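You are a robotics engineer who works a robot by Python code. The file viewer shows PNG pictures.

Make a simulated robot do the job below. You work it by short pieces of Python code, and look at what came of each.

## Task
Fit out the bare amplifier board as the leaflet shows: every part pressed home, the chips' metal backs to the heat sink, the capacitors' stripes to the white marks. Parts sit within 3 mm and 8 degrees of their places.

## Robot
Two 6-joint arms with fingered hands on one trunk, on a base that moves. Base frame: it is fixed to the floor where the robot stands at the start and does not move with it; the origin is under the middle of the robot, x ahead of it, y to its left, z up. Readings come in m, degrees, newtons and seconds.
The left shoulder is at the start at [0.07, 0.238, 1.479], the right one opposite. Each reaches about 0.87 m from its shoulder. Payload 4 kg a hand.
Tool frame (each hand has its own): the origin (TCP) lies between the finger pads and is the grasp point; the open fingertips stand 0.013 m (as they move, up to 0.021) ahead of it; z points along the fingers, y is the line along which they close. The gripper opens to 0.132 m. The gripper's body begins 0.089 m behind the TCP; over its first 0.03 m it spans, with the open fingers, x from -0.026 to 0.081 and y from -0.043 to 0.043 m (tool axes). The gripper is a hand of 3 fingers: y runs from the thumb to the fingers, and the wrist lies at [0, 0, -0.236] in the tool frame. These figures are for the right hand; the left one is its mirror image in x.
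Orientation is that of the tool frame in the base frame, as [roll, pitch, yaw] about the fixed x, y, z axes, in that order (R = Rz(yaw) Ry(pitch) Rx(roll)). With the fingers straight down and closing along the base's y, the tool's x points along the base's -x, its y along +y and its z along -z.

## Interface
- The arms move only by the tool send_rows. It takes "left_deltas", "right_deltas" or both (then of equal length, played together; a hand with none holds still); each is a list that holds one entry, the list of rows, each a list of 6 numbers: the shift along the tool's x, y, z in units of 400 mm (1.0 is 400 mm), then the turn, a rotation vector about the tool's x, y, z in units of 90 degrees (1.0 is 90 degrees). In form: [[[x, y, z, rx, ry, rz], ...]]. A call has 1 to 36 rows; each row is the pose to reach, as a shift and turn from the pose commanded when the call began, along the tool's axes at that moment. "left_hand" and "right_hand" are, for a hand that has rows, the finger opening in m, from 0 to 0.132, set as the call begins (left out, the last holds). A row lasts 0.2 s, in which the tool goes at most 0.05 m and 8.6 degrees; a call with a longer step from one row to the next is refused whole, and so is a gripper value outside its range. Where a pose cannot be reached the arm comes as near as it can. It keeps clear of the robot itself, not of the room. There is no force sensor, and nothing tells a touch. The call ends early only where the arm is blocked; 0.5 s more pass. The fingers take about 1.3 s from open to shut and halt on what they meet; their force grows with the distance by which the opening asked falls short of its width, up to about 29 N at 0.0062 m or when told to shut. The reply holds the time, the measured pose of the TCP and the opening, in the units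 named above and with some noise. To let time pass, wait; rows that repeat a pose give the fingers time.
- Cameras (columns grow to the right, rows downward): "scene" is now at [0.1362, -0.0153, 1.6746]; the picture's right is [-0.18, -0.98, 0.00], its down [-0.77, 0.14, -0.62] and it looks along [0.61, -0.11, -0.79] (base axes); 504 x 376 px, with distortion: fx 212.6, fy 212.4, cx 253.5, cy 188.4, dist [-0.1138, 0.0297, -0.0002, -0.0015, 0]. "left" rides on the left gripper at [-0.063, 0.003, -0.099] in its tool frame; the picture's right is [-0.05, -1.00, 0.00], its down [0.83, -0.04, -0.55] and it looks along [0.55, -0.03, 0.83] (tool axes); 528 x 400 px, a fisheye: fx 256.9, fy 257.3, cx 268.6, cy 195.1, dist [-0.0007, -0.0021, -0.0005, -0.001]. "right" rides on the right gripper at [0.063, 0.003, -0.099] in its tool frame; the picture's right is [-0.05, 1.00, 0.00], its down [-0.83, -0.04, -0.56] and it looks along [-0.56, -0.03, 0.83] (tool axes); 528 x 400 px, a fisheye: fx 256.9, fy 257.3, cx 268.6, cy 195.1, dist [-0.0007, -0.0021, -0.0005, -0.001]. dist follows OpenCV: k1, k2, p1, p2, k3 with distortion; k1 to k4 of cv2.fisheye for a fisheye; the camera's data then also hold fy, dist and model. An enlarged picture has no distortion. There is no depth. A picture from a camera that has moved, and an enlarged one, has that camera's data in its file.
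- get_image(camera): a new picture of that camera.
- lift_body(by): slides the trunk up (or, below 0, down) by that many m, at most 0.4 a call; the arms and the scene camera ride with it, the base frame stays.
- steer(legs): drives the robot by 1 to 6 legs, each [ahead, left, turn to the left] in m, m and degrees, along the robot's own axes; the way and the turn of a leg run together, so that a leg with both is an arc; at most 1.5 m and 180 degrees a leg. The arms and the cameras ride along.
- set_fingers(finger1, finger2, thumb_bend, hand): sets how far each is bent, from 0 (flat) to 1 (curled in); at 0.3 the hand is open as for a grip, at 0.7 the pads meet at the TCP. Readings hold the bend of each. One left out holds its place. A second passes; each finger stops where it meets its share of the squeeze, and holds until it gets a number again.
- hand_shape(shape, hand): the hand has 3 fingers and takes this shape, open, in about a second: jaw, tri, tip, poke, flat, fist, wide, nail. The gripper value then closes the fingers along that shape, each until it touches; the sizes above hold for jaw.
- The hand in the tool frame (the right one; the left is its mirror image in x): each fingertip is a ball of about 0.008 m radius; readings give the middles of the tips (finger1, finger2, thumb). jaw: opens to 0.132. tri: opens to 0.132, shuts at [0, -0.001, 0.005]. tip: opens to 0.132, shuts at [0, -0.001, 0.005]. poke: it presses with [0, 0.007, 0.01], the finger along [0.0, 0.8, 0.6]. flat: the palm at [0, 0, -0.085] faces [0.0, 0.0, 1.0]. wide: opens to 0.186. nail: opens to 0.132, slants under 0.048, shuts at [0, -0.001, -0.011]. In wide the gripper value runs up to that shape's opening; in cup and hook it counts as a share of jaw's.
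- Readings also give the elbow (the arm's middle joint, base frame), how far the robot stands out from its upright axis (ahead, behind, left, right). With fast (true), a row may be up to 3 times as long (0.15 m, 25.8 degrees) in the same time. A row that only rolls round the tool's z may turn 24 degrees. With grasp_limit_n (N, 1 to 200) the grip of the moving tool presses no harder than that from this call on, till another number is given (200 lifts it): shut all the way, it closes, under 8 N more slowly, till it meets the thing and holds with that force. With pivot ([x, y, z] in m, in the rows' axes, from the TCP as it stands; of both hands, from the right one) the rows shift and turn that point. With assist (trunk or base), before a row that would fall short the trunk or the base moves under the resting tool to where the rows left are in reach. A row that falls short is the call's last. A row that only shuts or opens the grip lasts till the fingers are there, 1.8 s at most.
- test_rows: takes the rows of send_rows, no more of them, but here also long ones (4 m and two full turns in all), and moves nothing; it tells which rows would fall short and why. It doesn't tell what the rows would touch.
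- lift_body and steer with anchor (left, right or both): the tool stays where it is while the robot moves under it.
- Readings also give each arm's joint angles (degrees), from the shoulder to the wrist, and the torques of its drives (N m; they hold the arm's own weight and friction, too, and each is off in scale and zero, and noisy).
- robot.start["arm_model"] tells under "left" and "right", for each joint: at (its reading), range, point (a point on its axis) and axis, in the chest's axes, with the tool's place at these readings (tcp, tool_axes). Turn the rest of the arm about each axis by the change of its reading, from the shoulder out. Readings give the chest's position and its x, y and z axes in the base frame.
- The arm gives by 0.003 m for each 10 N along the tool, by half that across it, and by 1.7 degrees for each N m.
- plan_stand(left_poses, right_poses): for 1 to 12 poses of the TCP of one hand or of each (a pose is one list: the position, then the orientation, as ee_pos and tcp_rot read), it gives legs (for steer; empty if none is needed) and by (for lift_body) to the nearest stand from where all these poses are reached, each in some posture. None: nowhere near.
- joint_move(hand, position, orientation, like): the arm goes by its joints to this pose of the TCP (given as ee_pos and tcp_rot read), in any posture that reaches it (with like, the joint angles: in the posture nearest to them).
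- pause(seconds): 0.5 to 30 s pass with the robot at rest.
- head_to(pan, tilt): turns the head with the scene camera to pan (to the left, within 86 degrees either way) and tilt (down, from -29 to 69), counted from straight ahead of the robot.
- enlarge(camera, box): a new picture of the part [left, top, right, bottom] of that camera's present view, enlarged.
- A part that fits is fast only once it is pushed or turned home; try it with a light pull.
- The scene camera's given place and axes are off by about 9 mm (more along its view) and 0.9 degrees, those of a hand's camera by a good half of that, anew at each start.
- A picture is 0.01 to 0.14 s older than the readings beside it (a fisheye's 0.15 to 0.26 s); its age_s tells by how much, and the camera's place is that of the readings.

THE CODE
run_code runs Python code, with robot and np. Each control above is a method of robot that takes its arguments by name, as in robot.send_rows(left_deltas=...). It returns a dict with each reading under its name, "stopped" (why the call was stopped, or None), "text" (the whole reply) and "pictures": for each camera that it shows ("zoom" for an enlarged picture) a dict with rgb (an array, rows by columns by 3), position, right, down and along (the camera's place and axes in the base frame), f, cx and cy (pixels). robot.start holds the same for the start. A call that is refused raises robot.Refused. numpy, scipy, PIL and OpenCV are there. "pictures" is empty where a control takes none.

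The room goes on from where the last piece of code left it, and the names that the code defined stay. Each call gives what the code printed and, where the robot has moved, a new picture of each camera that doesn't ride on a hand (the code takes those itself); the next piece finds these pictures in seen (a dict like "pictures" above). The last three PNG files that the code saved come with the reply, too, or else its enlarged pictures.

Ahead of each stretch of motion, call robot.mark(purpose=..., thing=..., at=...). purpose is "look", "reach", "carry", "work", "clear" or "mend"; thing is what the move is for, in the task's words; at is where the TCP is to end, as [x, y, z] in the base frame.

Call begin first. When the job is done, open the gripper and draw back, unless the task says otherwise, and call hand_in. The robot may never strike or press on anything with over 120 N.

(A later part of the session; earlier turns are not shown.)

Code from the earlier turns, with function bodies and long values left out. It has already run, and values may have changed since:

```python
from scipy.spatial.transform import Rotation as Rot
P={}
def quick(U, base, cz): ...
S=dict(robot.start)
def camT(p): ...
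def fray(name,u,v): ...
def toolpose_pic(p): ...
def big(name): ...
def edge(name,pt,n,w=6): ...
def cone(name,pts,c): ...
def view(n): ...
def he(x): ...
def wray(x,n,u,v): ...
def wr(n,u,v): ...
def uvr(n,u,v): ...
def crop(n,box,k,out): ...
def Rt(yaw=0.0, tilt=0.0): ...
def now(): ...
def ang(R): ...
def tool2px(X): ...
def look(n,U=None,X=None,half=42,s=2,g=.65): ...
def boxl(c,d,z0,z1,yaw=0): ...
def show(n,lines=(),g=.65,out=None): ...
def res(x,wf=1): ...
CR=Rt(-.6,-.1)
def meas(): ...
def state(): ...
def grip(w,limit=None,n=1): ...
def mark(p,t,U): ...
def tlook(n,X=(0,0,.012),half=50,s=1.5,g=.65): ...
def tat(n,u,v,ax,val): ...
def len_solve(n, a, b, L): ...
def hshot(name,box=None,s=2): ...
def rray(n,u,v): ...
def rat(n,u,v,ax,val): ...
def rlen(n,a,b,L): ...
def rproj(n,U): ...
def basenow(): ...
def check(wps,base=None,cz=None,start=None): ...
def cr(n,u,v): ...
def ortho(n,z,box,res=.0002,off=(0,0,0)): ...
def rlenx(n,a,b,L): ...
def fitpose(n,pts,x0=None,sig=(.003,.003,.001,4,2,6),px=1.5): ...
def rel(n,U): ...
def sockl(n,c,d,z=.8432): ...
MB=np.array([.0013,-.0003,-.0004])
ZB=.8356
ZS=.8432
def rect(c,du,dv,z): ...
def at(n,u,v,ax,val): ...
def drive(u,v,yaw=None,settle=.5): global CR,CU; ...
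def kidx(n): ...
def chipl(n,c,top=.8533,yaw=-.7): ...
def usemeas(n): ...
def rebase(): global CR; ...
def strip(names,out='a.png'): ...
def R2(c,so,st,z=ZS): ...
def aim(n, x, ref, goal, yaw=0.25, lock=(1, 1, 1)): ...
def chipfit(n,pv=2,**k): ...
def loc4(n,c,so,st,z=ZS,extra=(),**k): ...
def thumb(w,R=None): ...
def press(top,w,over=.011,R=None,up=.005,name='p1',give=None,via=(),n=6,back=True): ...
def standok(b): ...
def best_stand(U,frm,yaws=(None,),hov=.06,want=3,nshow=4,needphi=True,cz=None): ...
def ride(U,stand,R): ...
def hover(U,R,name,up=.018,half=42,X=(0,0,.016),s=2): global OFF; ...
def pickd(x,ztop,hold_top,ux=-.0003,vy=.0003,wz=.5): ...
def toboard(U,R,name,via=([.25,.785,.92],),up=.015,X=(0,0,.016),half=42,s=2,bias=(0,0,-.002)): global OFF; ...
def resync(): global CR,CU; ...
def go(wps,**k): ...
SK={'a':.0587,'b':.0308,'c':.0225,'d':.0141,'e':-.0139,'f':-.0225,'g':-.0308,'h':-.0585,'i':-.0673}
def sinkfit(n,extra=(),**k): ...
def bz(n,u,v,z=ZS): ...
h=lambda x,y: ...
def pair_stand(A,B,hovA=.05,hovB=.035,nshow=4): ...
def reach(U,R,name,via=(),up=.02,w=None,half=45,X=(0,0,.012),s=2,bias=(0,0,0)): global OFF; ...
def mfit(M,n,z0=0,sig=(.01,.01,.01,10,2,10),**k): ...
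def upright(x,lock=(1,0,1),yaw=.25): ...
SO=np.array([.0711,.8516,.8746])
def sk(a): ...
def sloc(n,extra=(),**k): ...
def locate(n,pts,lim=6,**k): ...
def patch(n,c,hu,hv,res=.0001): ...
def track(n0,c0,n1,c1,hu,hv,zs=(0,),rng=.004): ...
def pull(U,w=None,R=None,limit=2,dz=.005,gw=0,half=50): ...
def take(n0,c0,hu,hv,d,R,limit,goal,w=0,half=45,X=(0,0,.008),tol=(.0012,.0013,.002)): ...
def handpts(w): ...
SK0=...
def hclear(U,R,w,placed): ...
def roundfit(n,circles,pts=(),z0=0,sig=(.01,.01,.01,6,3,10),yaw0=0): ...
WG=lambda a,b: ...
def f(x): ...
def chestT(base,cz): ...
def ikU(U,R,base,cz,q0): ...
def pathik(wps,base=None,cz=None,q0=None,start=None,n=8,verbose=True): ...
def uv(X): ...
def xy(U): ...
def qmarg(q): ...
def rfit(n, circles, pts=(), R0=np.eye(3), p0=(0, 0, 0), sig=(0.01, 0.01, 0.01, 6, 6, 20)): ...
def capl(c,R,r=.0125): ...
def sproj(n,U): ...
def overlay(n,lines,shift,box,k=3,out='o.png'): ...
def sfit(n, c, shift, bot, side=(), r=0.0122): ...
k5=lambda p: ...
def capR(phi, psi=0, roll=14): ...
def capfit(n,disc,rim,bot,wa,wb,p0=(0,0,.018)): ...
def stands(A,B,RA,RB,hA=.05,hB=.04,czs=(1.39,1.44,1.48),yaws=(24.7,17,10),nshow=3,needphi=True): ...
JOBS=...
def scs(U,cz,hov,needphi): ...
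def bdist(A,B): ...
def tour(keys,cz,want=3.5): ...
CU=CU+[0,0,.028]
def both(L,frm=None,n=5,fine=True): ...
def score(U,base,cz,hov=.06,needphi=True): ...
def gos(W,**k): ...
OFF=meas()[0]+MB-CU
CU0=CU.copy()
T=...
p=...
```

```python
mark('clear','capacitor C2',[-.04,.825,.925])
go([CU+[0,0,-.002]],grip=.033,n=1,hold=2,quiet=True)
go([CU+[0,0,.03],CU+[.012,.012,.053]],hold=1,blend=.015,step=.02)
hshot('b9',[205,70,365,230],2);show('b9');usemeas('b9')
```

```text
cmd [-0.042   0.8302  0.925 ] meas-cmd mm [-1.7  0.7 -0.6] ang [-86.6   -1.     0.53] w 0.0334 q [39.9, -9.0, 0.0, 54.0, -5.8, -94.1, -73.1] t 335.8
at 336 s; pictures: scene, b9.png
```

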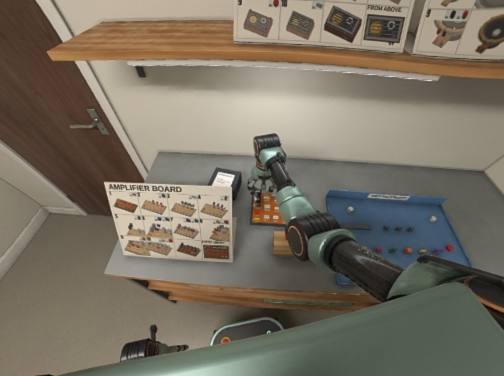

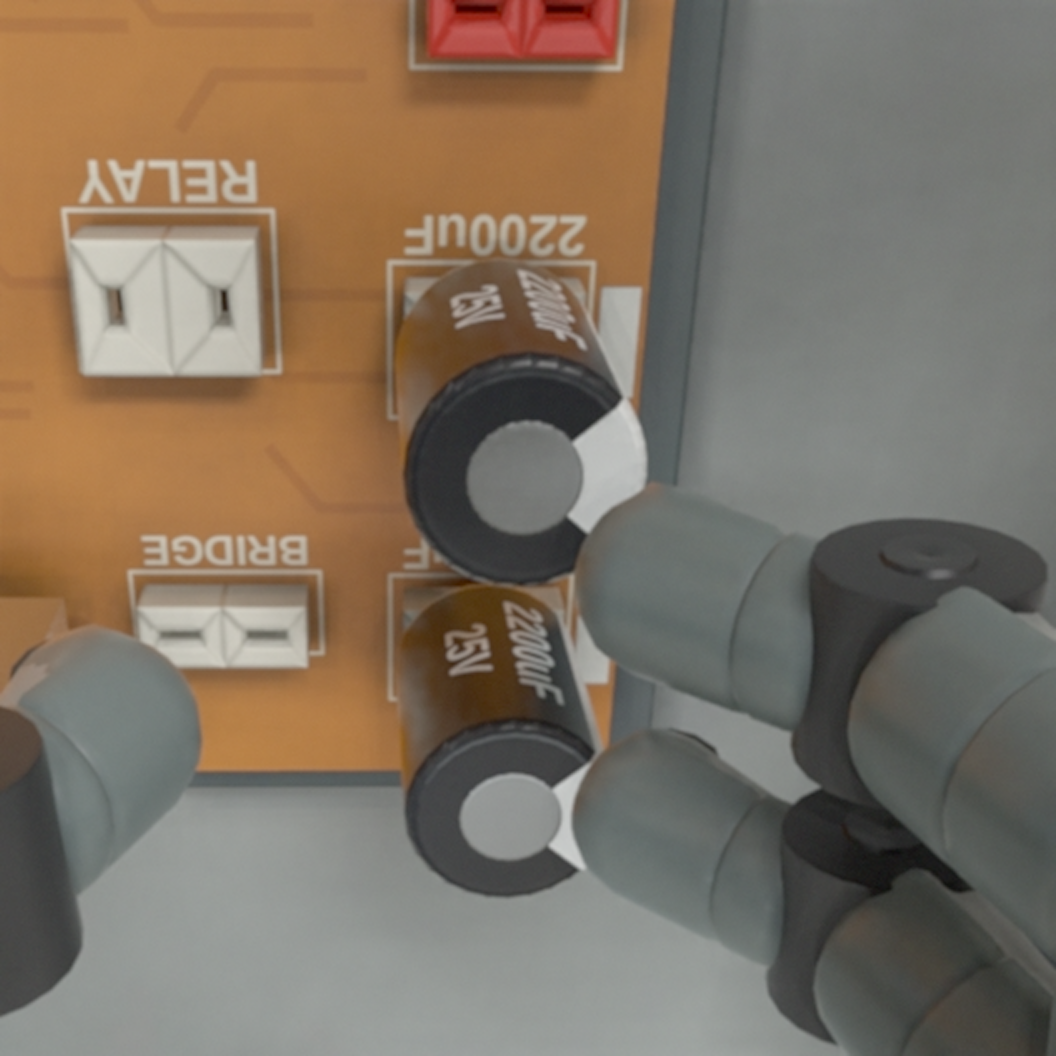

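```python
T=locate('b9',[((-.0429,.8073,ZB),(390,263)),((-.0689,.807,ZB),(594,263)),((-.0429,.8272,ZB),(390,418)),((-.0285,.8012,ZB),(273,210)),((-.0285,.8212,ZB),(280,372)),((-.0026,.8013,ZB),(63,210)),((-.0430,.8490,ZB),(390,576)),((-.0333,.849,ZB),(320,571)),((-.0333,.8618,ZB),(323,653)),((-.0062,.8494,ZB),(129,572)),((-.0454,.7853,ZB),(412,68)),((-.0703,.7849,ZB),(621,69))])
print('C2 top',bz('b9',525,477,.8826),'C1 top',bz('b9',510,817,.8826))
for nm,px,v_ in [('C2',(500,259),.8171-.0125),('C1',(485,585),.8590-.0125)]: print(nm,'bottom rim',rat('b9',*px,'v',v_-T[1])+T)
for nm,a,b in [('C2',(467,477),(583,477)),('C1',(459,817),(561,817))]: print(nm,np.linalg.norm(bz('b9',*a,.8826)-bz('b9',*b,.8826)))
cz=S['chest position'][2];print(cz);tour(list(JOBS)[1:],cz)
```

```text
b9 TCP in board frame [-0.0421  0.8274  0.9231] minus reading [ 0.3 -3.2 -1. ] minus cmd [-0.  -2.8 -1.9] rms 1.2
C2 top [-0.0569  0.8184] C1 top [-0.0573  0.8605]
C2 bottom rim [-0.0561  0.8046  0.8455]
C1 bottom rim [-0.0559  0.8465  0.846 ]
C2 0.01213386089409283
C1 0.012239381279416046
1.3928
cz 1.3928 total 3.93
  BR ([-0.01, 0.185, 10.0], 5.8) ([-0.01, 0.185, 24.7], 4.2)
  RL ([0.15, 0.185, 10.0], 4.7) ([0.09, 0.185, 24.7], 2.2)
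  F1 ([0.09, 0.185, 24.7], 12.7) ([0.09, 0.185, 24.7], 3.8)
  F2 ([0.09, 0.185, 17.0], 2.8) ([0.09, 0.185, 17.0], 3.9)
  TONE ([0.29, 0.17, 17.0], 3.3) ([0.13, 0.17, 24.7], 13.6)
  A3 ([0.13, 0.17, 24.7], 3.7) ([0.05, 0.17, 24.7], 3.4)
  A1 ([0.25, 0.112, 24.7], 2.9) ([0.05, 0.127, 24.7], 3.5)
  O1 ([0.05, 0.127, 24.7], 6.0) ([0.05, 0.127, 24.7], 2.0)
  O2 ([0.19, 0.112, 24.7], 3.1) ([0.13, 0.142, 24.7], 2.9)
  VOL ([0.17, 0.142, 17.0], 4.8) ([0.17, 0.142, 24.7], 2.5)
  BASS ([0.17, 0.142, 24.7], 6.9) ([0.17, 0.142, 24.7], 2.7)
  TREB ([0.27, 0.185, 24.7], 6.1) ([0.23, 0.156, 24.7], 4.1)
at 336 s; pictures: none, as the robot has not moved
```

```python
mark('reach','bridge rectifier',[.3603,.5725,.848])
drive(-.005,.183,10.5)
def reach2(U,R,name,via=(),up=.02,w=None,half=45,X=(0,0,.016),bias=(0,0,0),step=.035,limit=None):
    global OFF
    rebase();OFF=meas()[0]+MB-CU+np.array(bias);t=np.array(U)-OFF
    W=[(np.array(a)-OFF,b) for a,b in via]+[(t+[0,0,up],R),(t,R)];pathik(W,n=4,verbose=VERB);gos(W,blend=.04,hold=3,grip=w,step=step,limit=limit);tlook(name,X=X,s=2,half=half);usemeas(name);P[name]['T']=meas()[0]+MB;print('TCP',P[name]['T'])
VERB=True
reach2((.3603,.5725,.868),Rt(-.7,-2),'r1',via=[((.24,.785,.925),Rt(-50,0))],up=.022,w=.018,bias=(0,0,.002))
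```

```text
base [-0.0079  0.1836 10.8   ] cmd [0.0261 0.8105 0.925 ] meas-cmd mm [ 6.1 -1.3  0. ] ang [-90.94  -1.12   0.74] w 0.0334 q [39.8, -9.0, 0.0, 54.1, -5.9, -94.1, -73.2] t 337.2
 at [0.233 0.787 0.923] q [  26.   15.    0.   74.   14. -101. -123.] err 0.0 clr 0.113 elbow [0.262 0.473 1.129]
 at [0.353 0.574 0.888] q [ -22.   52.    0.  109.   48.  -82. -153.] err 0.0 clr 0.18 elbow [0.468 0.296 1.198]
 at [0.353 0.574 0.866] q [ -21.   47.    0.  106.   44.  -82. -157.] err 0.0 clr 0.171 elbow [0.451 0.29  1.177]
 min [ -22.   -4.    0.   62.   -2. -102. -157.] max [ 35.  52.   0. 109.  48. -82. -87.] maxstep 14.0 err 0.0 clr 0.066
cmd [0.3529 0.5741 0.8664] meas-cmd mm [ 2.4  0.1 -0.1] ang [-0.72 -2.08 -0.16] w 0.0192 q [-19.9, 45.9, 0.0, 105.5, 43.7, -83.2, -157.6] t 342.1
TCP [0.3566 0.5739 0.8659]
at 342 s; pictures: scene, r1.png
```

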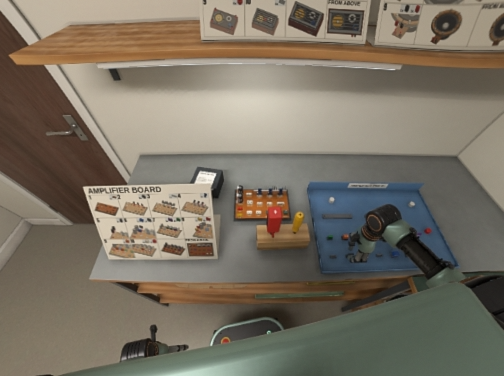

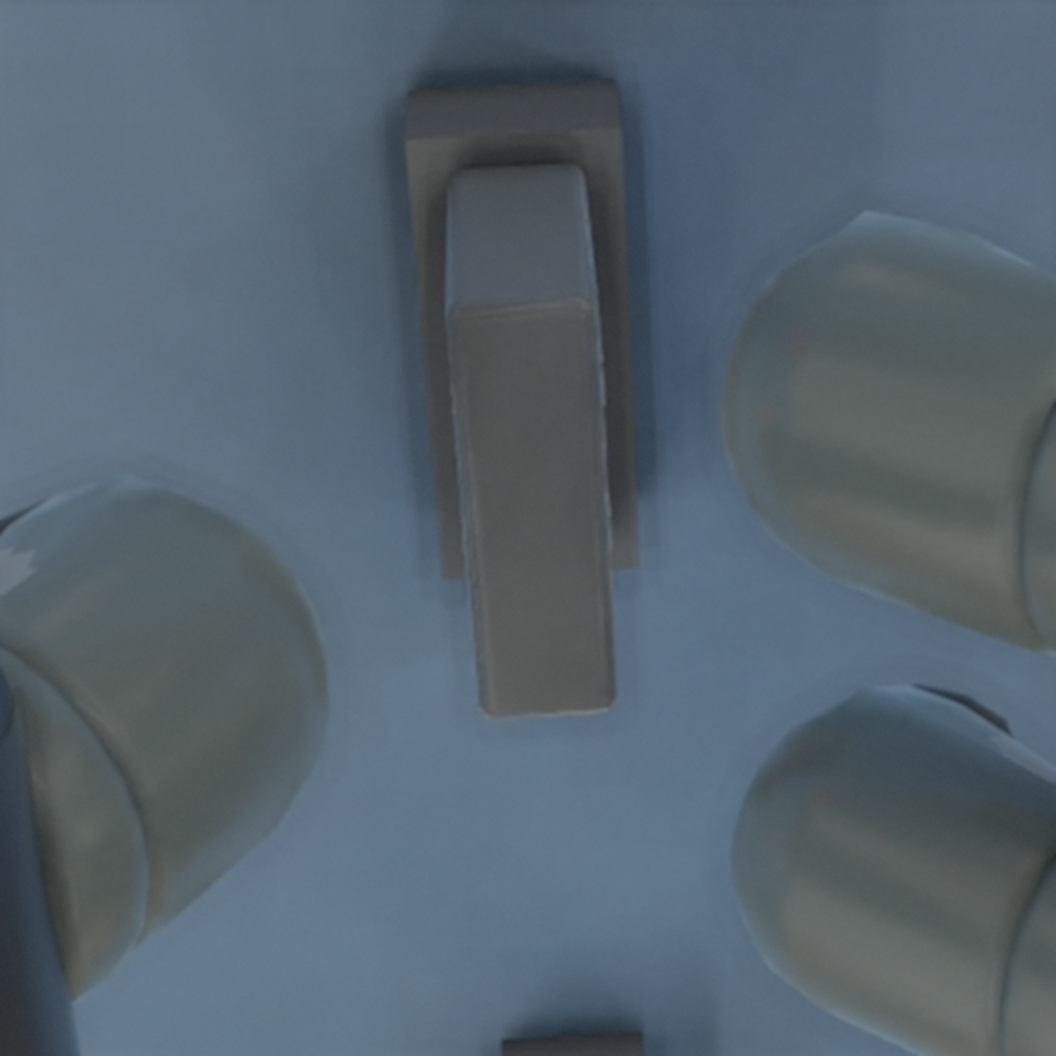

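```python
def boxm(n,zt,**k):
    T=P[n]['T'];Q={a:rat(n,*b,'z',zt-T[2]) for a,b in k.items() if a in('nb','nf','fb','ff')}
    c=sum(Q.values())/4;du=(Q['nb']+Q['nf']-Q['fb']-Q['ff'])/2;dv=(Q['nb']+Q['fb']-Q['nf']-Q['ff'])/2
    print(n,'z',zt,'centre',(c+T).round(4),'rel mm',(c*1000).round(1),'size',round(np.linalg.norm(du)*1000,1),round(np.linalg.norm(dv)*1000,1),'yaw',round(np.degrees(np.arctan2(du[1],du[0])),1))
    for a in('lb','lf'):
        if a in k: print('  low',a,(rat(n,*k[a],'u',(Q['nb'][0]+Q['nf'][0])/2)+T).round(4))
    return c
boxm('r1',.8318,nb=(406,139),nf=(622,127),fb=(444,578),ff=(638,568),lb=(408,92),lf=(615,80))
for zt in(.849,.8505,.852):c0=boxm('r1',zt,nb=(447,311),nf=(598,300),fb=(481,717),ff=(616,710),lb=(448,171),lf=(584,165))
```

```text
r1 z 0.8318 centre [0.3584 0.573  0.8318] rel mm [  1.8  -1.  -34.1] size 25.0 10.9 yaw -0.8
  low lb [0.3709 0.5783 0.8239]
  low lf [0.3709 0.5673 0.8244]
r1 z 0.849 centre [0.3576 0.573  0.849 ] rel mm [  0.9  -0.9 -16.9] size 21.8 6.9 yaw -0.7
  low lb [0.3685 0.5764 0.8298]
  low lf [0.3685 0.5693 0.8303]
r1 z 0.8505 centre [0.3583 0.573  0.8505] rel mm [  1.7  -1.  -15.4] size 21.6 6.9 yaw -0.7
  low lb [0.3691 0.5763 0.8315]
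  low lf [0.3691 0.5693 0.8321]
r1 z 0.852 centre [0.359 0.573 0.852] rel mm [  2.4  -1.  -13.9] size 21.3 6.8 yaw -0.7
  low lb [0.3697 0.5763 0.8332]
  low lf [0.3697 0.5694 0.8338]
at 342 s; pictures: none, as the robot has not moved
```

```python
c0=boxm('r1',.8505,nb=(447,311),nf=(598,300),fb=(481,717),ff=(616,710));goal=np.array([-.0002,.0003,.0025])
take('r1',c0,.012,.0043,c0-goal+[0,0,-.0005],CR,5,goal,w=0)
```

```text
r1 z 0.8505 centre [0.3583 0.573  0.8505] rel mm [  1.7  -1.  -15.4] size 21.6 6.9 yaw -0.7
match 0.78 off mm [-0.  -0.1 -0.1]
cmd [0.3548 0.5728 0.848 ] meas-cmd mm [4.7 0.2 0.8] ang [-0.74 -2.11 -0.13] w 0.0056 q [-19.5, 43.4, 0.0, 102.7, 41.6, -81.9, -160.0] t 345.0
tips [[0.0124, 0.0093, 0.0052], [-0.0122, 0.0093, 0.0053], [0.0001, -0.0104, 0.0022]] [0.69, 0.69, 0.68]
at 345 s; pictures: scene, a.png
```

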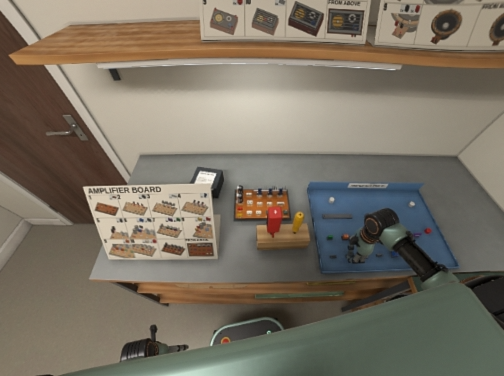

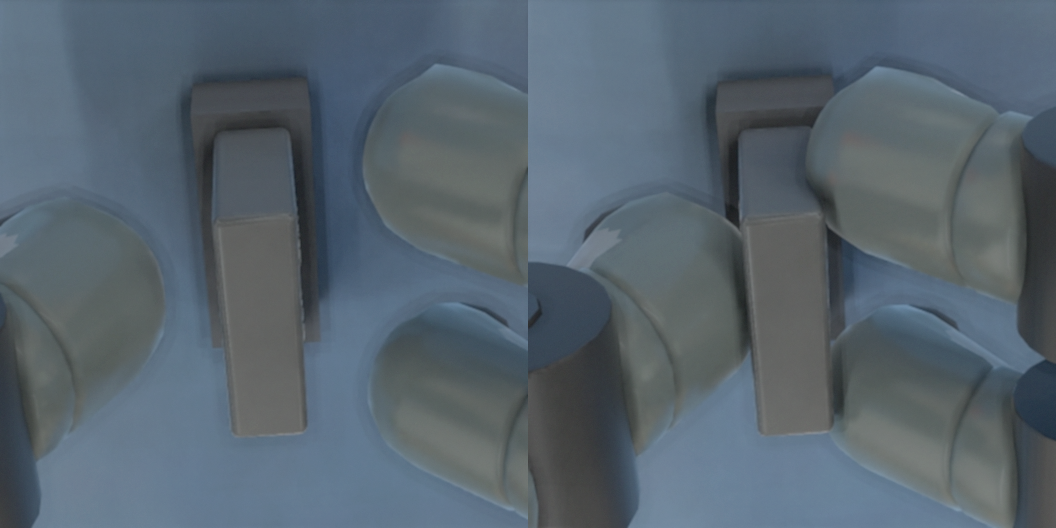

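```python
mark('carry','bridge rectifier to its socket',[*SK0['BR'],.859])
ST=(-.018,.186,24.7);Ur,Rr=ride((.0,.83,.925),ST,Rt(0,-2));print(Ur,ang(Rr))
W=[(CU+[0,0,.028],CR),(np.array([.33,.66,.915]),Rt(-6,-2)),(np.array([.24,.775,.925]),Rr),(Ur,Rr)]
pathik(W,n=4);gos(W,blend=.04,hold=0,step=.04)
drive(*ST)
reach2((SK0['BR'][0]+.0002,SK0['BR'][1],.872),Rt(.25,-2),'r2',up=.028,half=55,X=(0,0,.016))
```

```text
[0.1641 0.8045 0.925 ] [-13.8986  -1.9902   0.2426]
 at [0.355 0.573 0.876] q [ -22.   50.    0.  108.   47.  -82. -155.] err 0.0 clr 0.177 elbow [0.461 0.293 1.189]
 at [0.33  0.66  0.915] q [  -1.   38.    0.   99.   39.  -98. -158.] err 0.0 clr 0.17 elbow [0.401 0.36  1.14 ]
 at [0.24  0.775 0.925] q [  25.   16.    0.   75.   16. -103. -159.] err 0.0 clr 0.119 elbow [0.271 0.469 1.127]
 at [0.164 0.804 0.925] q [  33.    6.    0.   65.    6. -101. -158.] err 0.0 clr 0.09 elbow [0.209 0.499 1.142]
 min [ -22.    6.    0.   65.    6. -104. -160.] max [  33.   50.    0.  108.   47.  -81. -155.] maxstep 7.0 err 0.0 clr 0.09
cmd [0.1641 0.8045 0.925 ] meas-cmd mm [ 4.4  2.3 -1.8] ang [-13.53  -1.87   0.25] w 0.0037 q [33.9, 6.1, 0.0, 64.3, 5.8, -100.0, -158.4] t 348.2
base [-0.0162  0.1833 24.6   ] cmd [0.0029 0.8273 0.925 ] meas-cmd mm [ 0.5  5.4 -2. ] ang [-0.06 -2.02 -0.19] w 0.0038 q [33.9, 6.0, 0.0, 64.3, 5.6, -100.1, -157.9] t 349.6
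 at [-0.022  0.85   0.902] q [  41.    4.    0.   49.    4.  -91. -158.] err 0.0 clr 0.065 elbow [0.095 0.565 1.171]
 at [-0.022  0.85   0.874] q [  42.    4.    0.   41.    4.  -85. -159.] err 0.0 clr 0.059 elbow [0.092 0.57  1.176]
 min [  35.    4.    0.   41.    4.  -99. -159.] max [  42.    6.    0.   62.    5.  -85. -158.] maxstep 5.0 err 0.0 clr 0.051
cmd [-0.0217  0.8503  0.8744] meas-cmd mm [ 0.7  4.6 -1.6] ang [-0.04 -2.   -0.16] w 0.0038 q [43.3, 3.8, 0.0, 39.2, 3.4, -84.4, -158.4] t 351.1
TCP [-0.0197  0.8546  0.8724]
at 351 s; pictures: scene, r2.png
```

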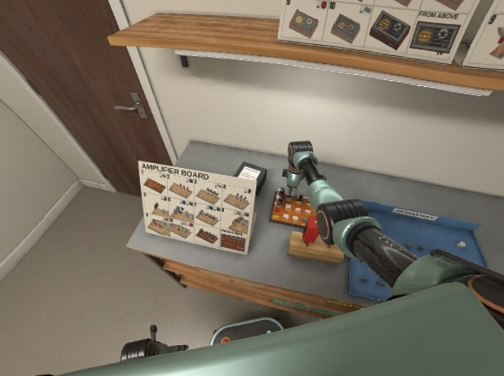

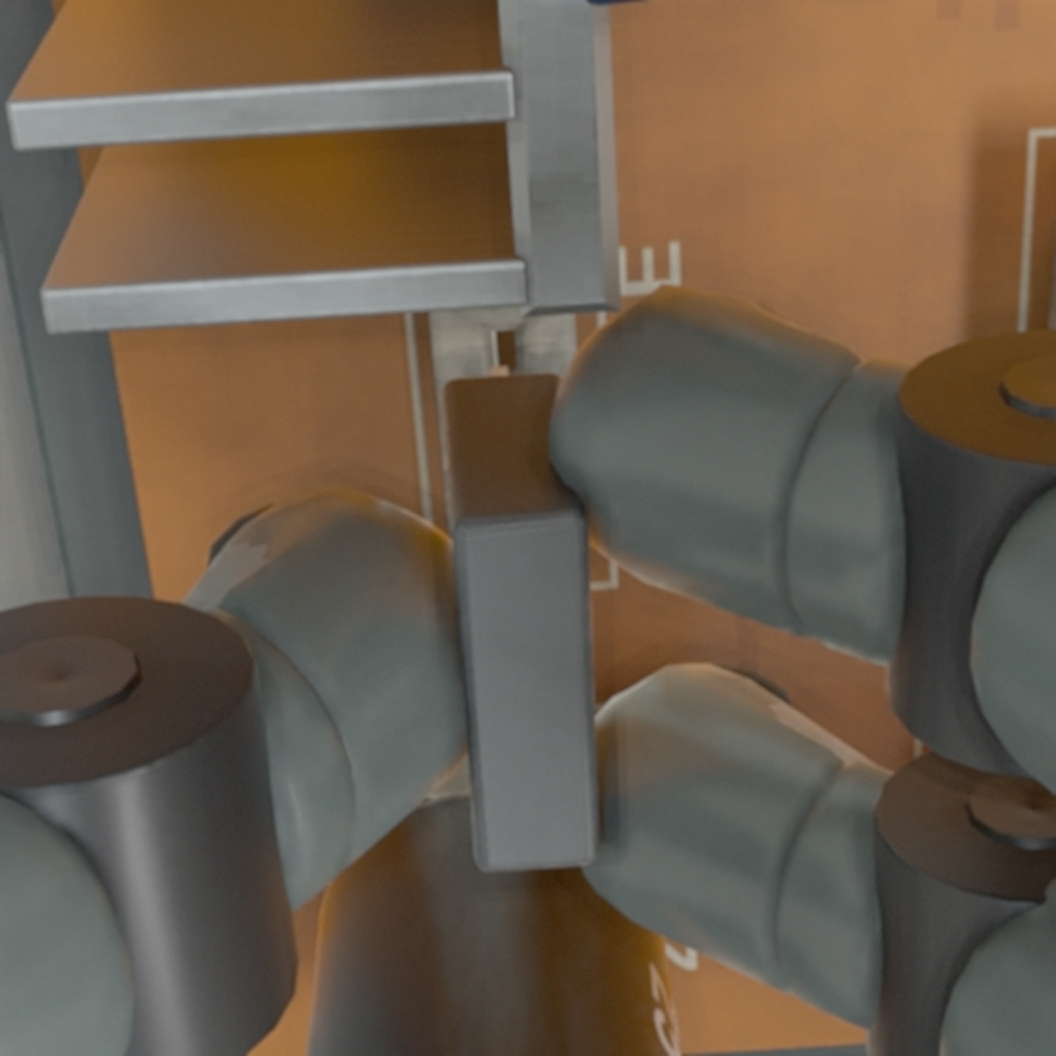

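```python
def BM(a,b,h): return dict(nb=(a/2,b/2,0),nf=(a/2,-b/2,0),fb=(-a/2,b/2,0),ff=(-a/2,-b/2,0),lb=(a/2,b/2,-h),lf=(a/2,-b/2,-h))
print(SK,SO)
T=locate('r2',[((-.0026,.8213,ZB),(1033,133)),((-.0333,.849,ZB),(615,586))])
print('hole',bz('r2',505,350,.8415),bz('r2',494,331,.8415),bz('r2',516,331,.8415),'edges',bz('r2',432,320,ZS),bz('r2',577,320,ZS),bz('r2',410,320,ZB),'sink corner',bz('r2',617,308,.8746))
MBR=BM(.0216,.0069,.0187)
x=mfit(MBR,'r2',.0025,sig=(.01,.01,.001,10,2,10),nb=(453,521),nf=(586,513),fb=(477,871),ff=(597,867),lb=(445,380),lf=(560,374))
Rx=Rot.from_rotvec(np.radians(x[3:]));print('bottom',T+x[:3]+Rx.apply([0,0,-.0187]),'blade',rat('r2',500,367,'z',x[2]-.0187-.0065)+T)
```

```text
{'a': 0.0587, 'b': 0.0308, 'c': 0.0225, 'd': 0.0141, 'e': -0.0139, 'f': -0.0225, 'g': -0.0308, 'h': -0.0585, 'i': -0.0673, 'j': 0.0675} [0.0711 0.8516 0.8746]
r2 TCP in board frame [-0.0193  0.8552  0.8727] minus reading [0.4 0.6 0.3] minus cmd [ 2.3  4.9 -1.7] rms 1.4
hole [-0.0128  0.8556] [-0.0115  0.8562] [-0.0115  0.8548] edges [-0.0098  0.86  ] [-0.0104  0.851 ] [-0.0126  0.8618] sink corner [0.0021 0.8496]
r2 pos mm [-0.03 -0.05  2.24] rot u,v,z [ 2.08  0.15 -1.01] rms 1.5
bottom [-0.0194  0.8558  0.8563] blade [-0.0106  0.8559  0.8498]
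at 351 s; pictures: none, as the robot has not moved
```

```python
U,Rn=aim('r2',x,(0,0,-.0252),(-.0201,.8555,.8388));print(U-CU)
gos([(U+[0,0,.007],Rn),U],n=6,blend=.002,hold=2)
tlook('r3',X=(0,0,.016),half=55,s=2);usemeas('r3');print(meas()[0]+MB,S['right_joint torques'],S['right_fingertips'])
```

```text
[-0.0007  0.0003 -0.011 ]
cmd [-0.0224  0.8506  0.8635] meas-cmd mm [-0.7  4.8  1.3] ang [ 1.32 -3.95 -0.37] w 0.0039 q [48.8, 3.8, 0.0, 27.4, 3.6, -80.2, -160.4] t 352.8
[-0.0218  0.8551  0.8643] [11.55, 0.73, 0.21, 4.57, 0.1, 0.09, 0.04] [[0.0122, 0.0086, 0.0052], [-0.0127, 0.009, 0.004], [-0.0001, -0.0113, 0.0038]]
at 353 s; pictures: scene, r3.png
```

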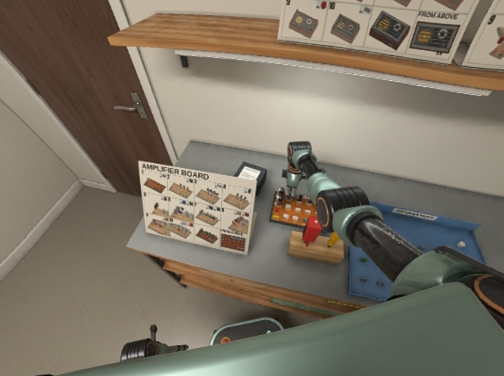

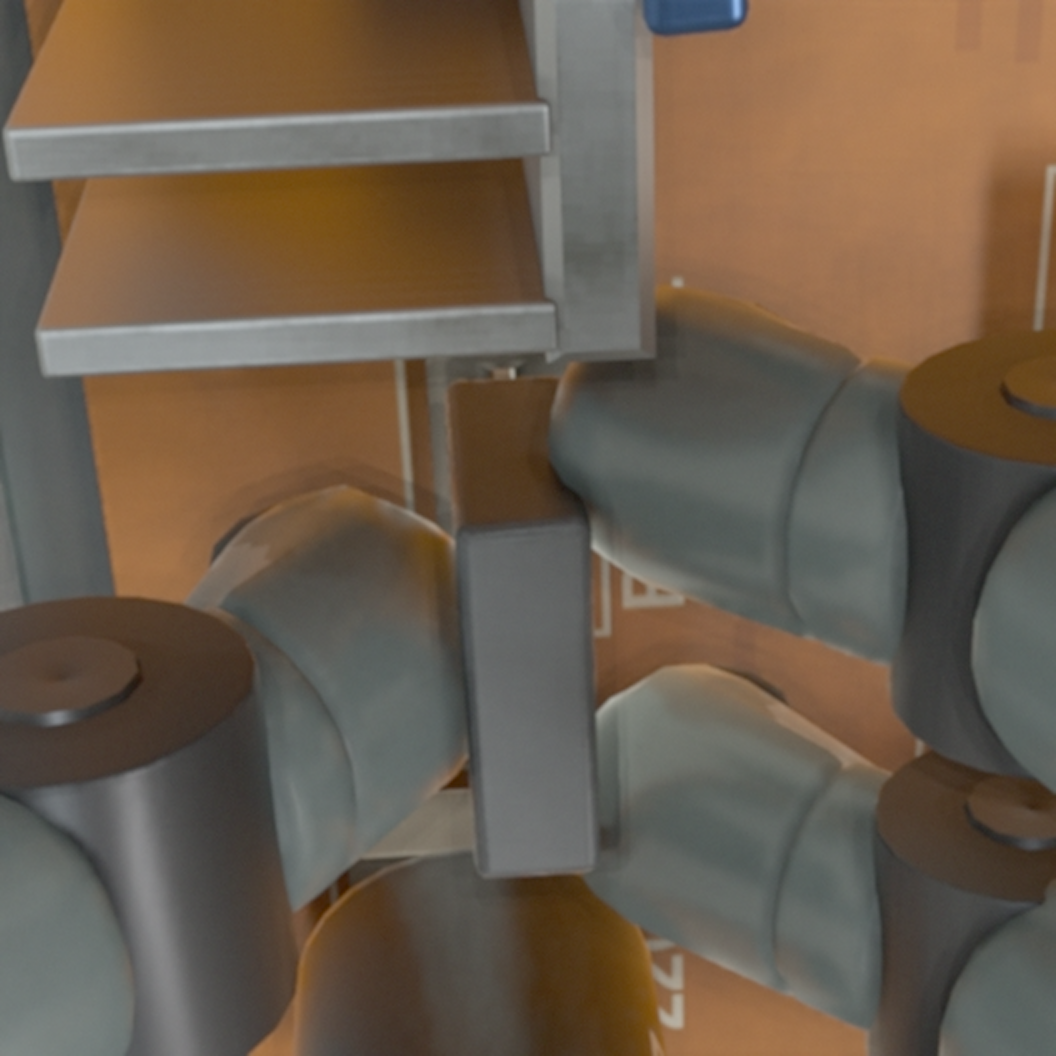

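```python
T=locate('r3',[((-.0026,.8213,ZB),(1051,170)),((-.0333,.849,ZB),(607,634)),((.0021,.8496,.8746),(653,357))])
x=mfit(MBR,'r3',.003,sig=(.01,.01,.001,10,2,10),nb=(455,528),nf=(589,520),fb=(477,879),ff=(597,874),lb=(447,384),lf=(562,377))
Rx=Rot.from_rotvec(np.radians(x[3:]));print('bottom',T+x[:3]+Rx.apply([0,0,-.0187]))
W=[(CU+[.001,0,-.005],CR),(CU+[.0045,-.002,-.018],CR)];pathik(W,n=2);print(go(W,test=True))
```

```text
r3 TCP in board frame [-0.0199  0.8556  0.8648] minus reading [1.9 0.6 0.5] minus cmd [2.5 5.1 1.4] rms 1.3
r3 pos mm [-0.    0.    3.07] rot u,v,z [ 0.14 -0.35  0.06] rms 1.53
bottom [-0.0198  0.8557  0.8492]
 at [-0.021  0.851  0.858] q [  48.    4.    0.   28.    4.  -80. -161.] err 0.0 clr 0.07 elbow [0.083 0.588 1.201]
 at [-0.018  0.849  0.845] q [  49.    4.    0.   23.    4.  -76. -161.] err 0.0 clr 0.07 elbow [0.082 0.593 1.207]
 min [  47.    4.    0.   23.    4.  -80. -161.] max [  49.    4.    0.   29.    4.  -76. -161.] maxstep 3.0 err 0.0 clr 0.07
every row is in reach
right fingertips at the last pose, as now bent (base frame): [[0.814, 0.225, 0.84], [0.807, 0.248, 0.84], [0.829, 0.242, 0.839]]
at 353 s; pictures: scene
```

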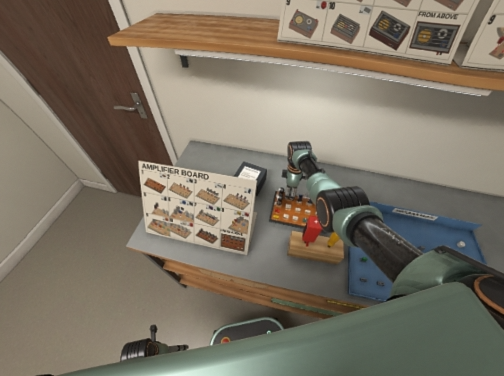

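```python
mark('work','press bridge rectifier home',[*SK0['BR'],.858]);CU0=CU.copy()
go([CU+[.0015,-.0005,-.009]],n=5,hold=1,limit=200,pre=1)
tlook('r4',X=(0,0,.016),half=55,s=2);usemeas('r4');print(meas()[0]+MB,S['right_joint torques'],S['right_fingertips'])
```

```text
cmd [-0.0209  0.8501  0.8545] meas-cmd mm [-1.6  5.8  3.9] ang [ 1.34 -3.84 -0.31] w 0.0051 q [51.0, 3.8, 0.0, 22.0, 3.6, -76.8, -160.8] t 354.5
[-0.0212  0.8556  0.858 ] [9.29, 1.12, 0.18, 3.19, 0.0, 0.38, 0.07] [[0.0119, 0.009, 0.0043], [-0.0119, 0.0081, 0.0042], [0.0007, -0.0089, 0.003]]
at 354 s; pictures: scene, r4.png
```

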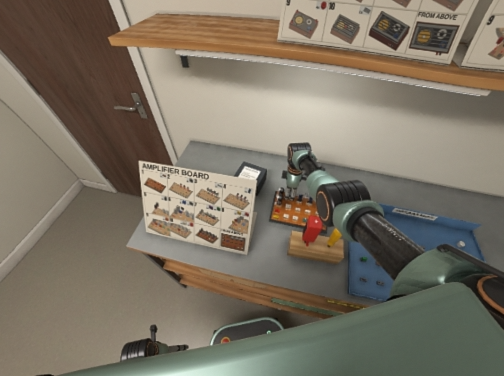

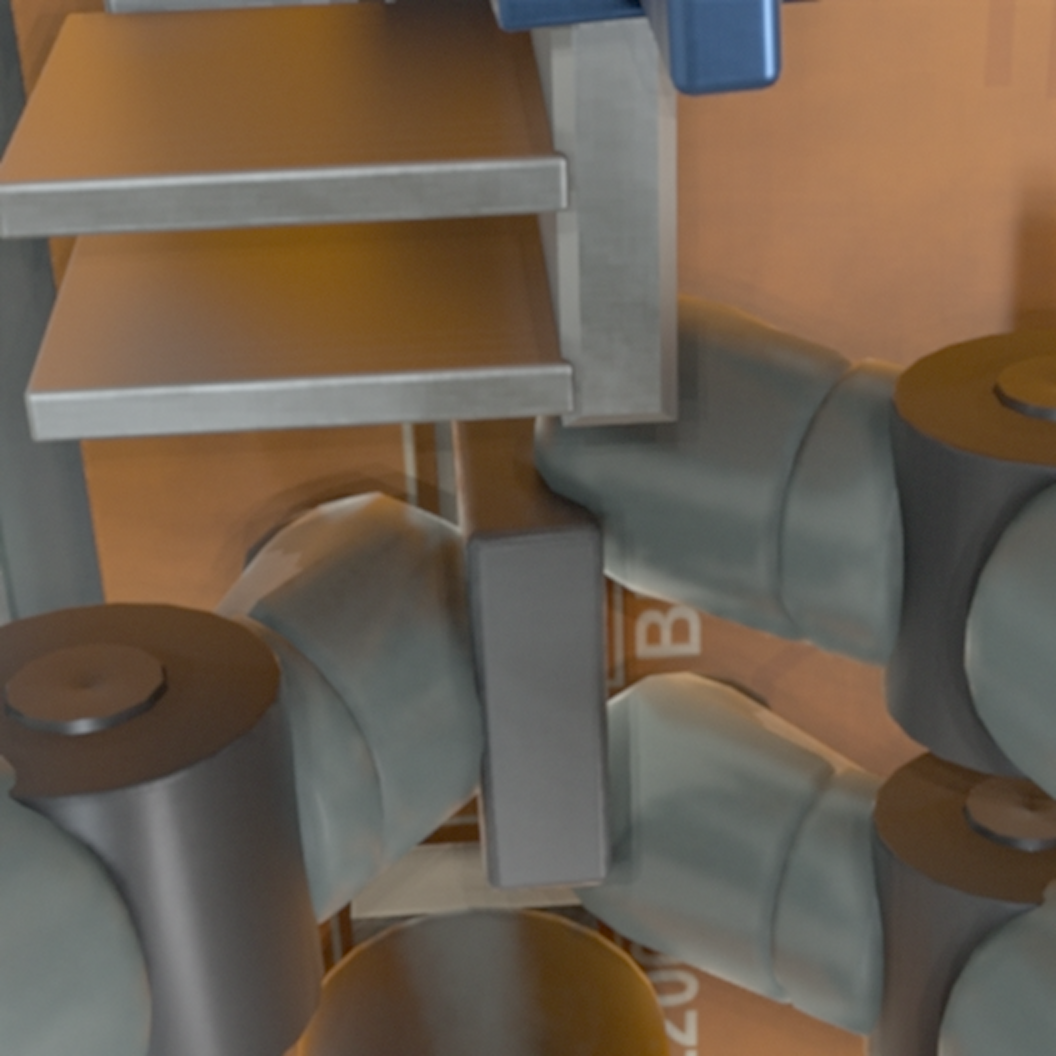

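```python
gos([CU+[.004,-.003,-.0125]],n=6,hold=2)
tlook('r5',X=(0,0,.016),half=55,s=2);usemeas('r5');print(meas()[0]+MB,S['right_joint torques'],S['right_fingertips'])
```

```text
cmd [-0.0169  0.8471  0.842 ] meas-cmd mm [-5.3  9.6 14.5] ang [ 1.4  -3.39 -0.  ] w 0.0064 q [53.8, 4.0, 0.0, 15.9, 3.7, -73.1, -161.2] t 356.1
[-0.0209  0.8564  0.8561] [1.52, 2.41, 0.29, -0.98, -0.65, 1.11, 0.04] [[0.0119, 0.009, 0.0043], [-0.0119, 0.0081, 0.0042], [0.0004, -0.0083, 0.0016]]
at 356 s; pictures: scene, r5.png
```

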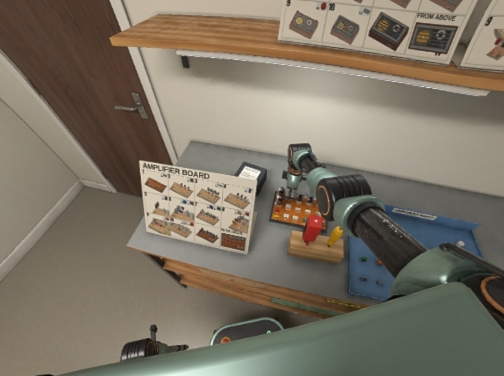

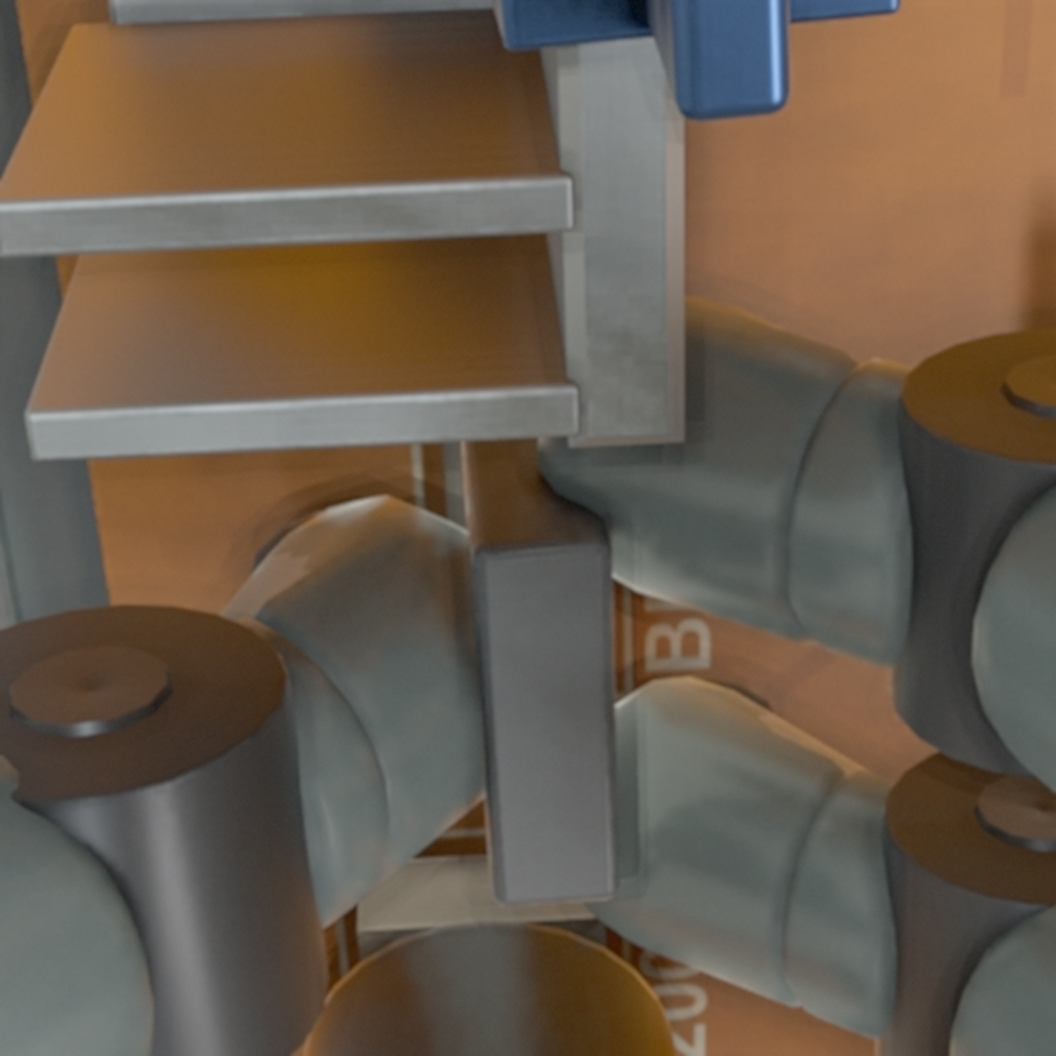

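```python
def tug(CU0,zn,name='t1',half=55,dz=.0045,n=6):
    # ease off to the unloaded pose, then pull lightly
    go([np.array([CU0[0]+.0007,CU0[1]-.0003,zn]),np.array([CU0[0]-.0003,CU0[1]+.0003,zn+dz])],n=n,hold=2,blend=.001);print('pull',S['right_joint torques'],meas()[0]+MB)
    tlook(name,X=(0,0,.016),half=half,s=2);usemeas(name)
tug(CU0,.8585)
```

```text
cmd [-0.0227  0.8509  0.863 ] meas-cmd mm [-0.2  5.4 -3.1] ang [ 1.33 -4.17 -0.43] w 0.0046 q [49.4, 3.8, 0.0, 25.5, 3.6, -79.0, -160.5] t 357.8
pull [15.69, 1.44, 0.24, 6.65, 0.14, -0.25, 0.05] [-0.0216  0.8559  0.8595]
at 358 s; pictures: scene, t1.png
```

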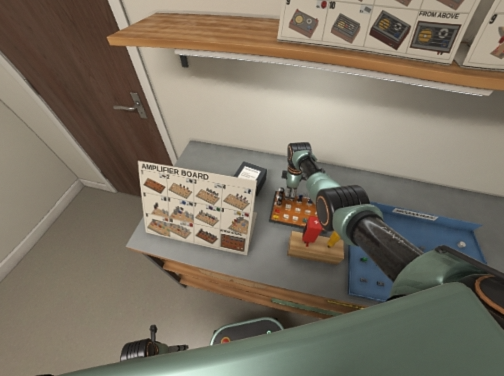

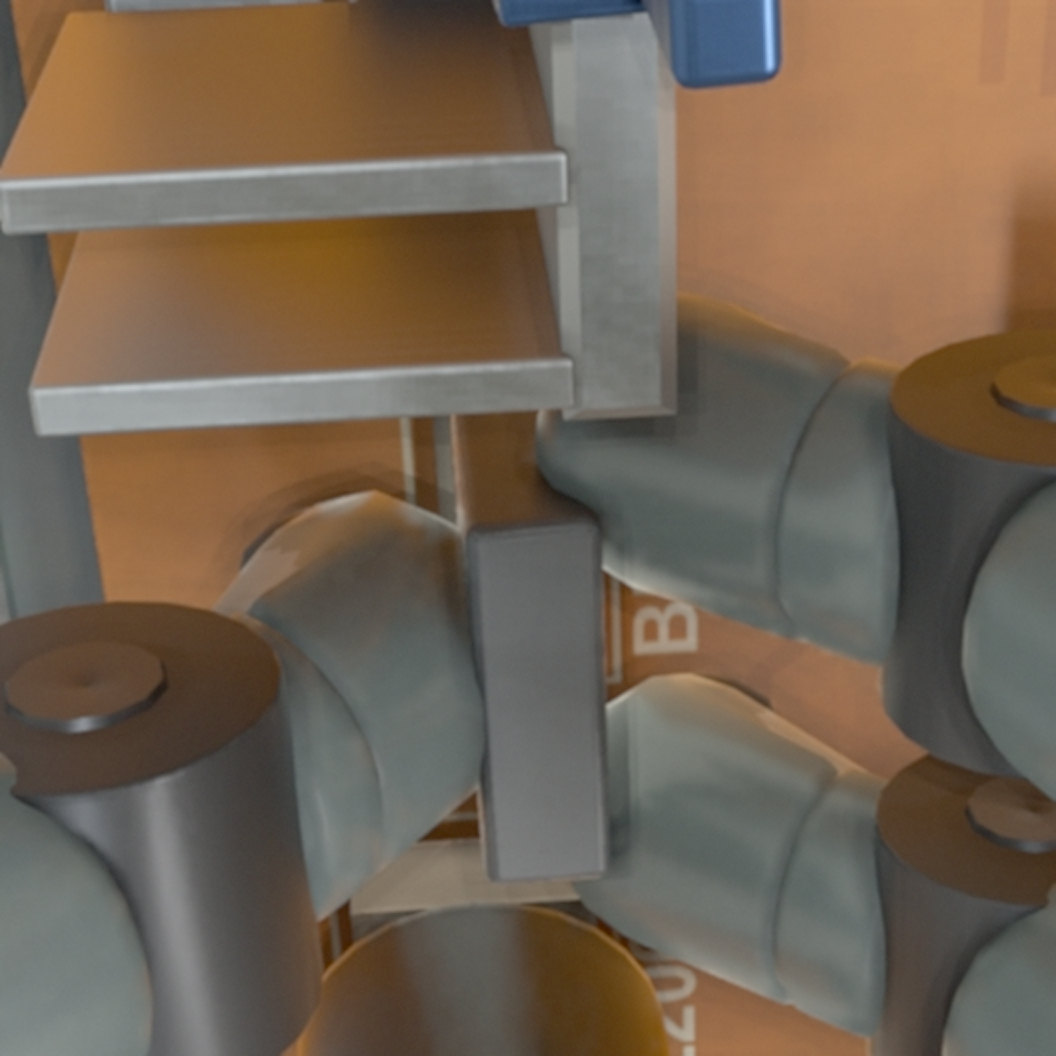

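```python
def clear(thing,w,to,R=None,name='c1',half=60,X=(0,0,.055),up=.032):
    mark('clear',thing,CU+to)
    go([CU+[0,0,-.0025]],grip=w,n=1,hold=1,quiet=True)
    gos([(CU+[0,0,up],CR),(CU+to,CR if R is None else R)],hold=1,blend=.015,step=.025)
    tlook(name,X=X,half=half,s=2);usemeas(name);P[name]['T']=meas()[0]+MB;print('TCP',P[name]['T'])
clear('bridge rectifier',.015,np.array([.006,-.02,.06]),Rt(0,0))
```

```text
cmd [-0.0167  0.8309  0.9205] meas-cmd mm [-1.   3.6 -2. ] ang [ 0.02 -0.18 -0.47] w 0.0139 q [34.6, 3.4, 0.0, 62.5, 2.5, -97.5, -157.1] t 360.8
TCP [-0.0164  0.8341  0.9181]
at 361 s; pictures: scene, c1.png
```

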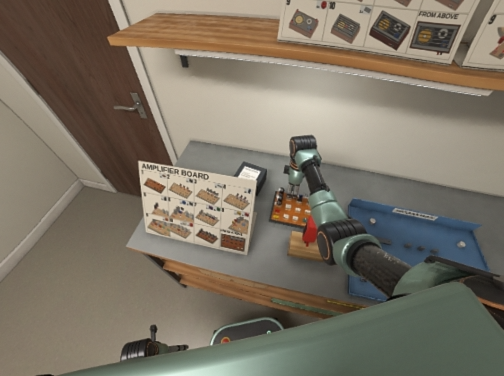

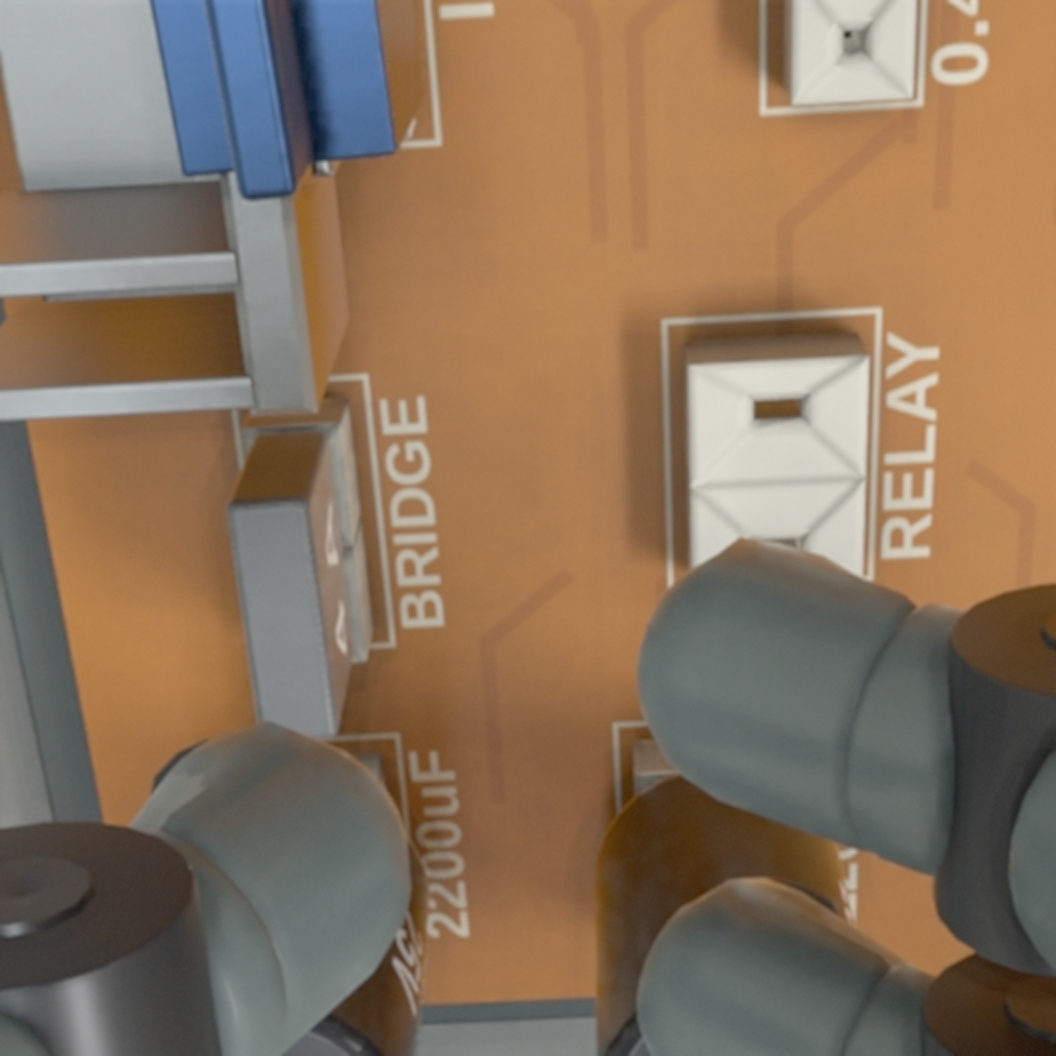

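```python
T=locate('c1',[((-.0026,.8213,ZB),(664,322)),((-.0026,.8013,ZB),(879,309)),((-.0333,.849,ZB),(393,645)),((-.0062,.8494,ZB),(366,376)),((-.0430,.8490,ZB),(398,735)),((-.0429,.8272,ZB),(615,725))])
x=mfit(MBR,'c1',.862-T[2],sig=(.03,.03,.003,10,2,10),nb=(230,503),nf=(306,500),ff=(333,738),lb=(257,434),lf=(324,431))
print('top',T+x[:3],'bottom',T+x[:3]+Rot.from_rotvec(np.radians(x[3:])).apply([0,0,-.0187]))
for nm,px,z_ in [('F1o bl',(763,113),ZB),('F1o fl',(920,104),ZB),('F1 bl',(792,104),ZS),('F1 fl',(912,97),ZS),('F1hL',(853,40),.8415),('RLhR',(778,409),.8415),('RL nb',(688,364),ZS),('RL nf',(869,355),ZS),('IC1o fl',(439,144),ZB)]: print(nm,bz('c1',*px,z_))
assert abs((T+x[:3])[2]-.862)<.002
mark('reach','relay',[.5433,.5681,.846])
ST=(.15,.183,11);print(quick((.5433,.5681,.885),ST,1.393),standok(np.array(ST)))
drive(*ST)
reach2((.5433,.5681,.868),Rt(-.7,-1),'e1',via=[((.45,.70,.92),Rt(-8,0))],up=.02,w=.028,half=50,bias=(-.003,0,.001))
```

```text
c1 TCP in board frame [-0.0153  0.834   0.9193] minus reading [ 1.1 -0.1  1.2] minus cmd [ 1.4  3.2 -1.2] rms 1.9
c1 pos mm [ -4.77  21.8  -58.02] rot u,v,z [ 0.21 -0.29 -0.88] rms 2.445
top [-0.0201  0.8558  0.8613] bottom [-0.02    0.8559  0.8426]
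F1o bl [0.0147 0.8122]
F1o fl [0.0147 0.7985]
F1 bl [0.0165 0.8104]
F1 fl [0.0165 0.8004]
F1hL [0.0209 0.8052]
RLhR [-0.0095  0.8112]
RL nb [-0.0046  0.8194]
RL nf [-0.0046  0.8033]
IC1o fl [0.0135 0.8407]
[-29.5064  61.4927 107.5774  66.8632   1.2448  22.7652] True
base [ 0.1526  0.1842 10.6   ] cmd [0.3087 0.8126 0.9205] meas-cmd mm [-2.9  3.  -0.6] ang [-13.79   0.07  -0.17] w 0.0139 q [34.3, 3.5, 0.0, 63.2, 2.6, -97.4, -157.1] t 362.8
 at [0.455 0.697 0.92 ] q [   7.   29.    0.   95.   29. -102. -159.] err 0.0 clr 0.281 elbow [0.512 0.388 1.117]
 at [0.548 0.565 0.888] q [ -30.   63.    0.  108.   56.  -71. -152.] err 0.0 clr 0.362 elbow [0.662 0.302 1.25 ]
 at [0.548 0.565 0.868] q [ -27.   56.    0.  105.   52.  -73. -156.] err 0.0 clr 0.357 elbow [0.645 0.291 1.22 ]
 min [ -30.    8.    0.   74.    8. -104. -160.] max [  27.   63.    0.  108.   56.  -71. -152.] maxstep 12.0 err 0.0 clr 0.199
cmd [0.5479 0.5654 0.868 ] meas-cmd mm [-3.6  3.4  0.6] ang [-0.79 -1.07 -0.06] w 0.0273 q [-26.1, 55.3, 0.0, 105.0, 50.9, -74.0, -155.6] t 366.6
TCP [0.5456 0.5685 0.8682]
at 367 s; pictures: scene, e1.png
```

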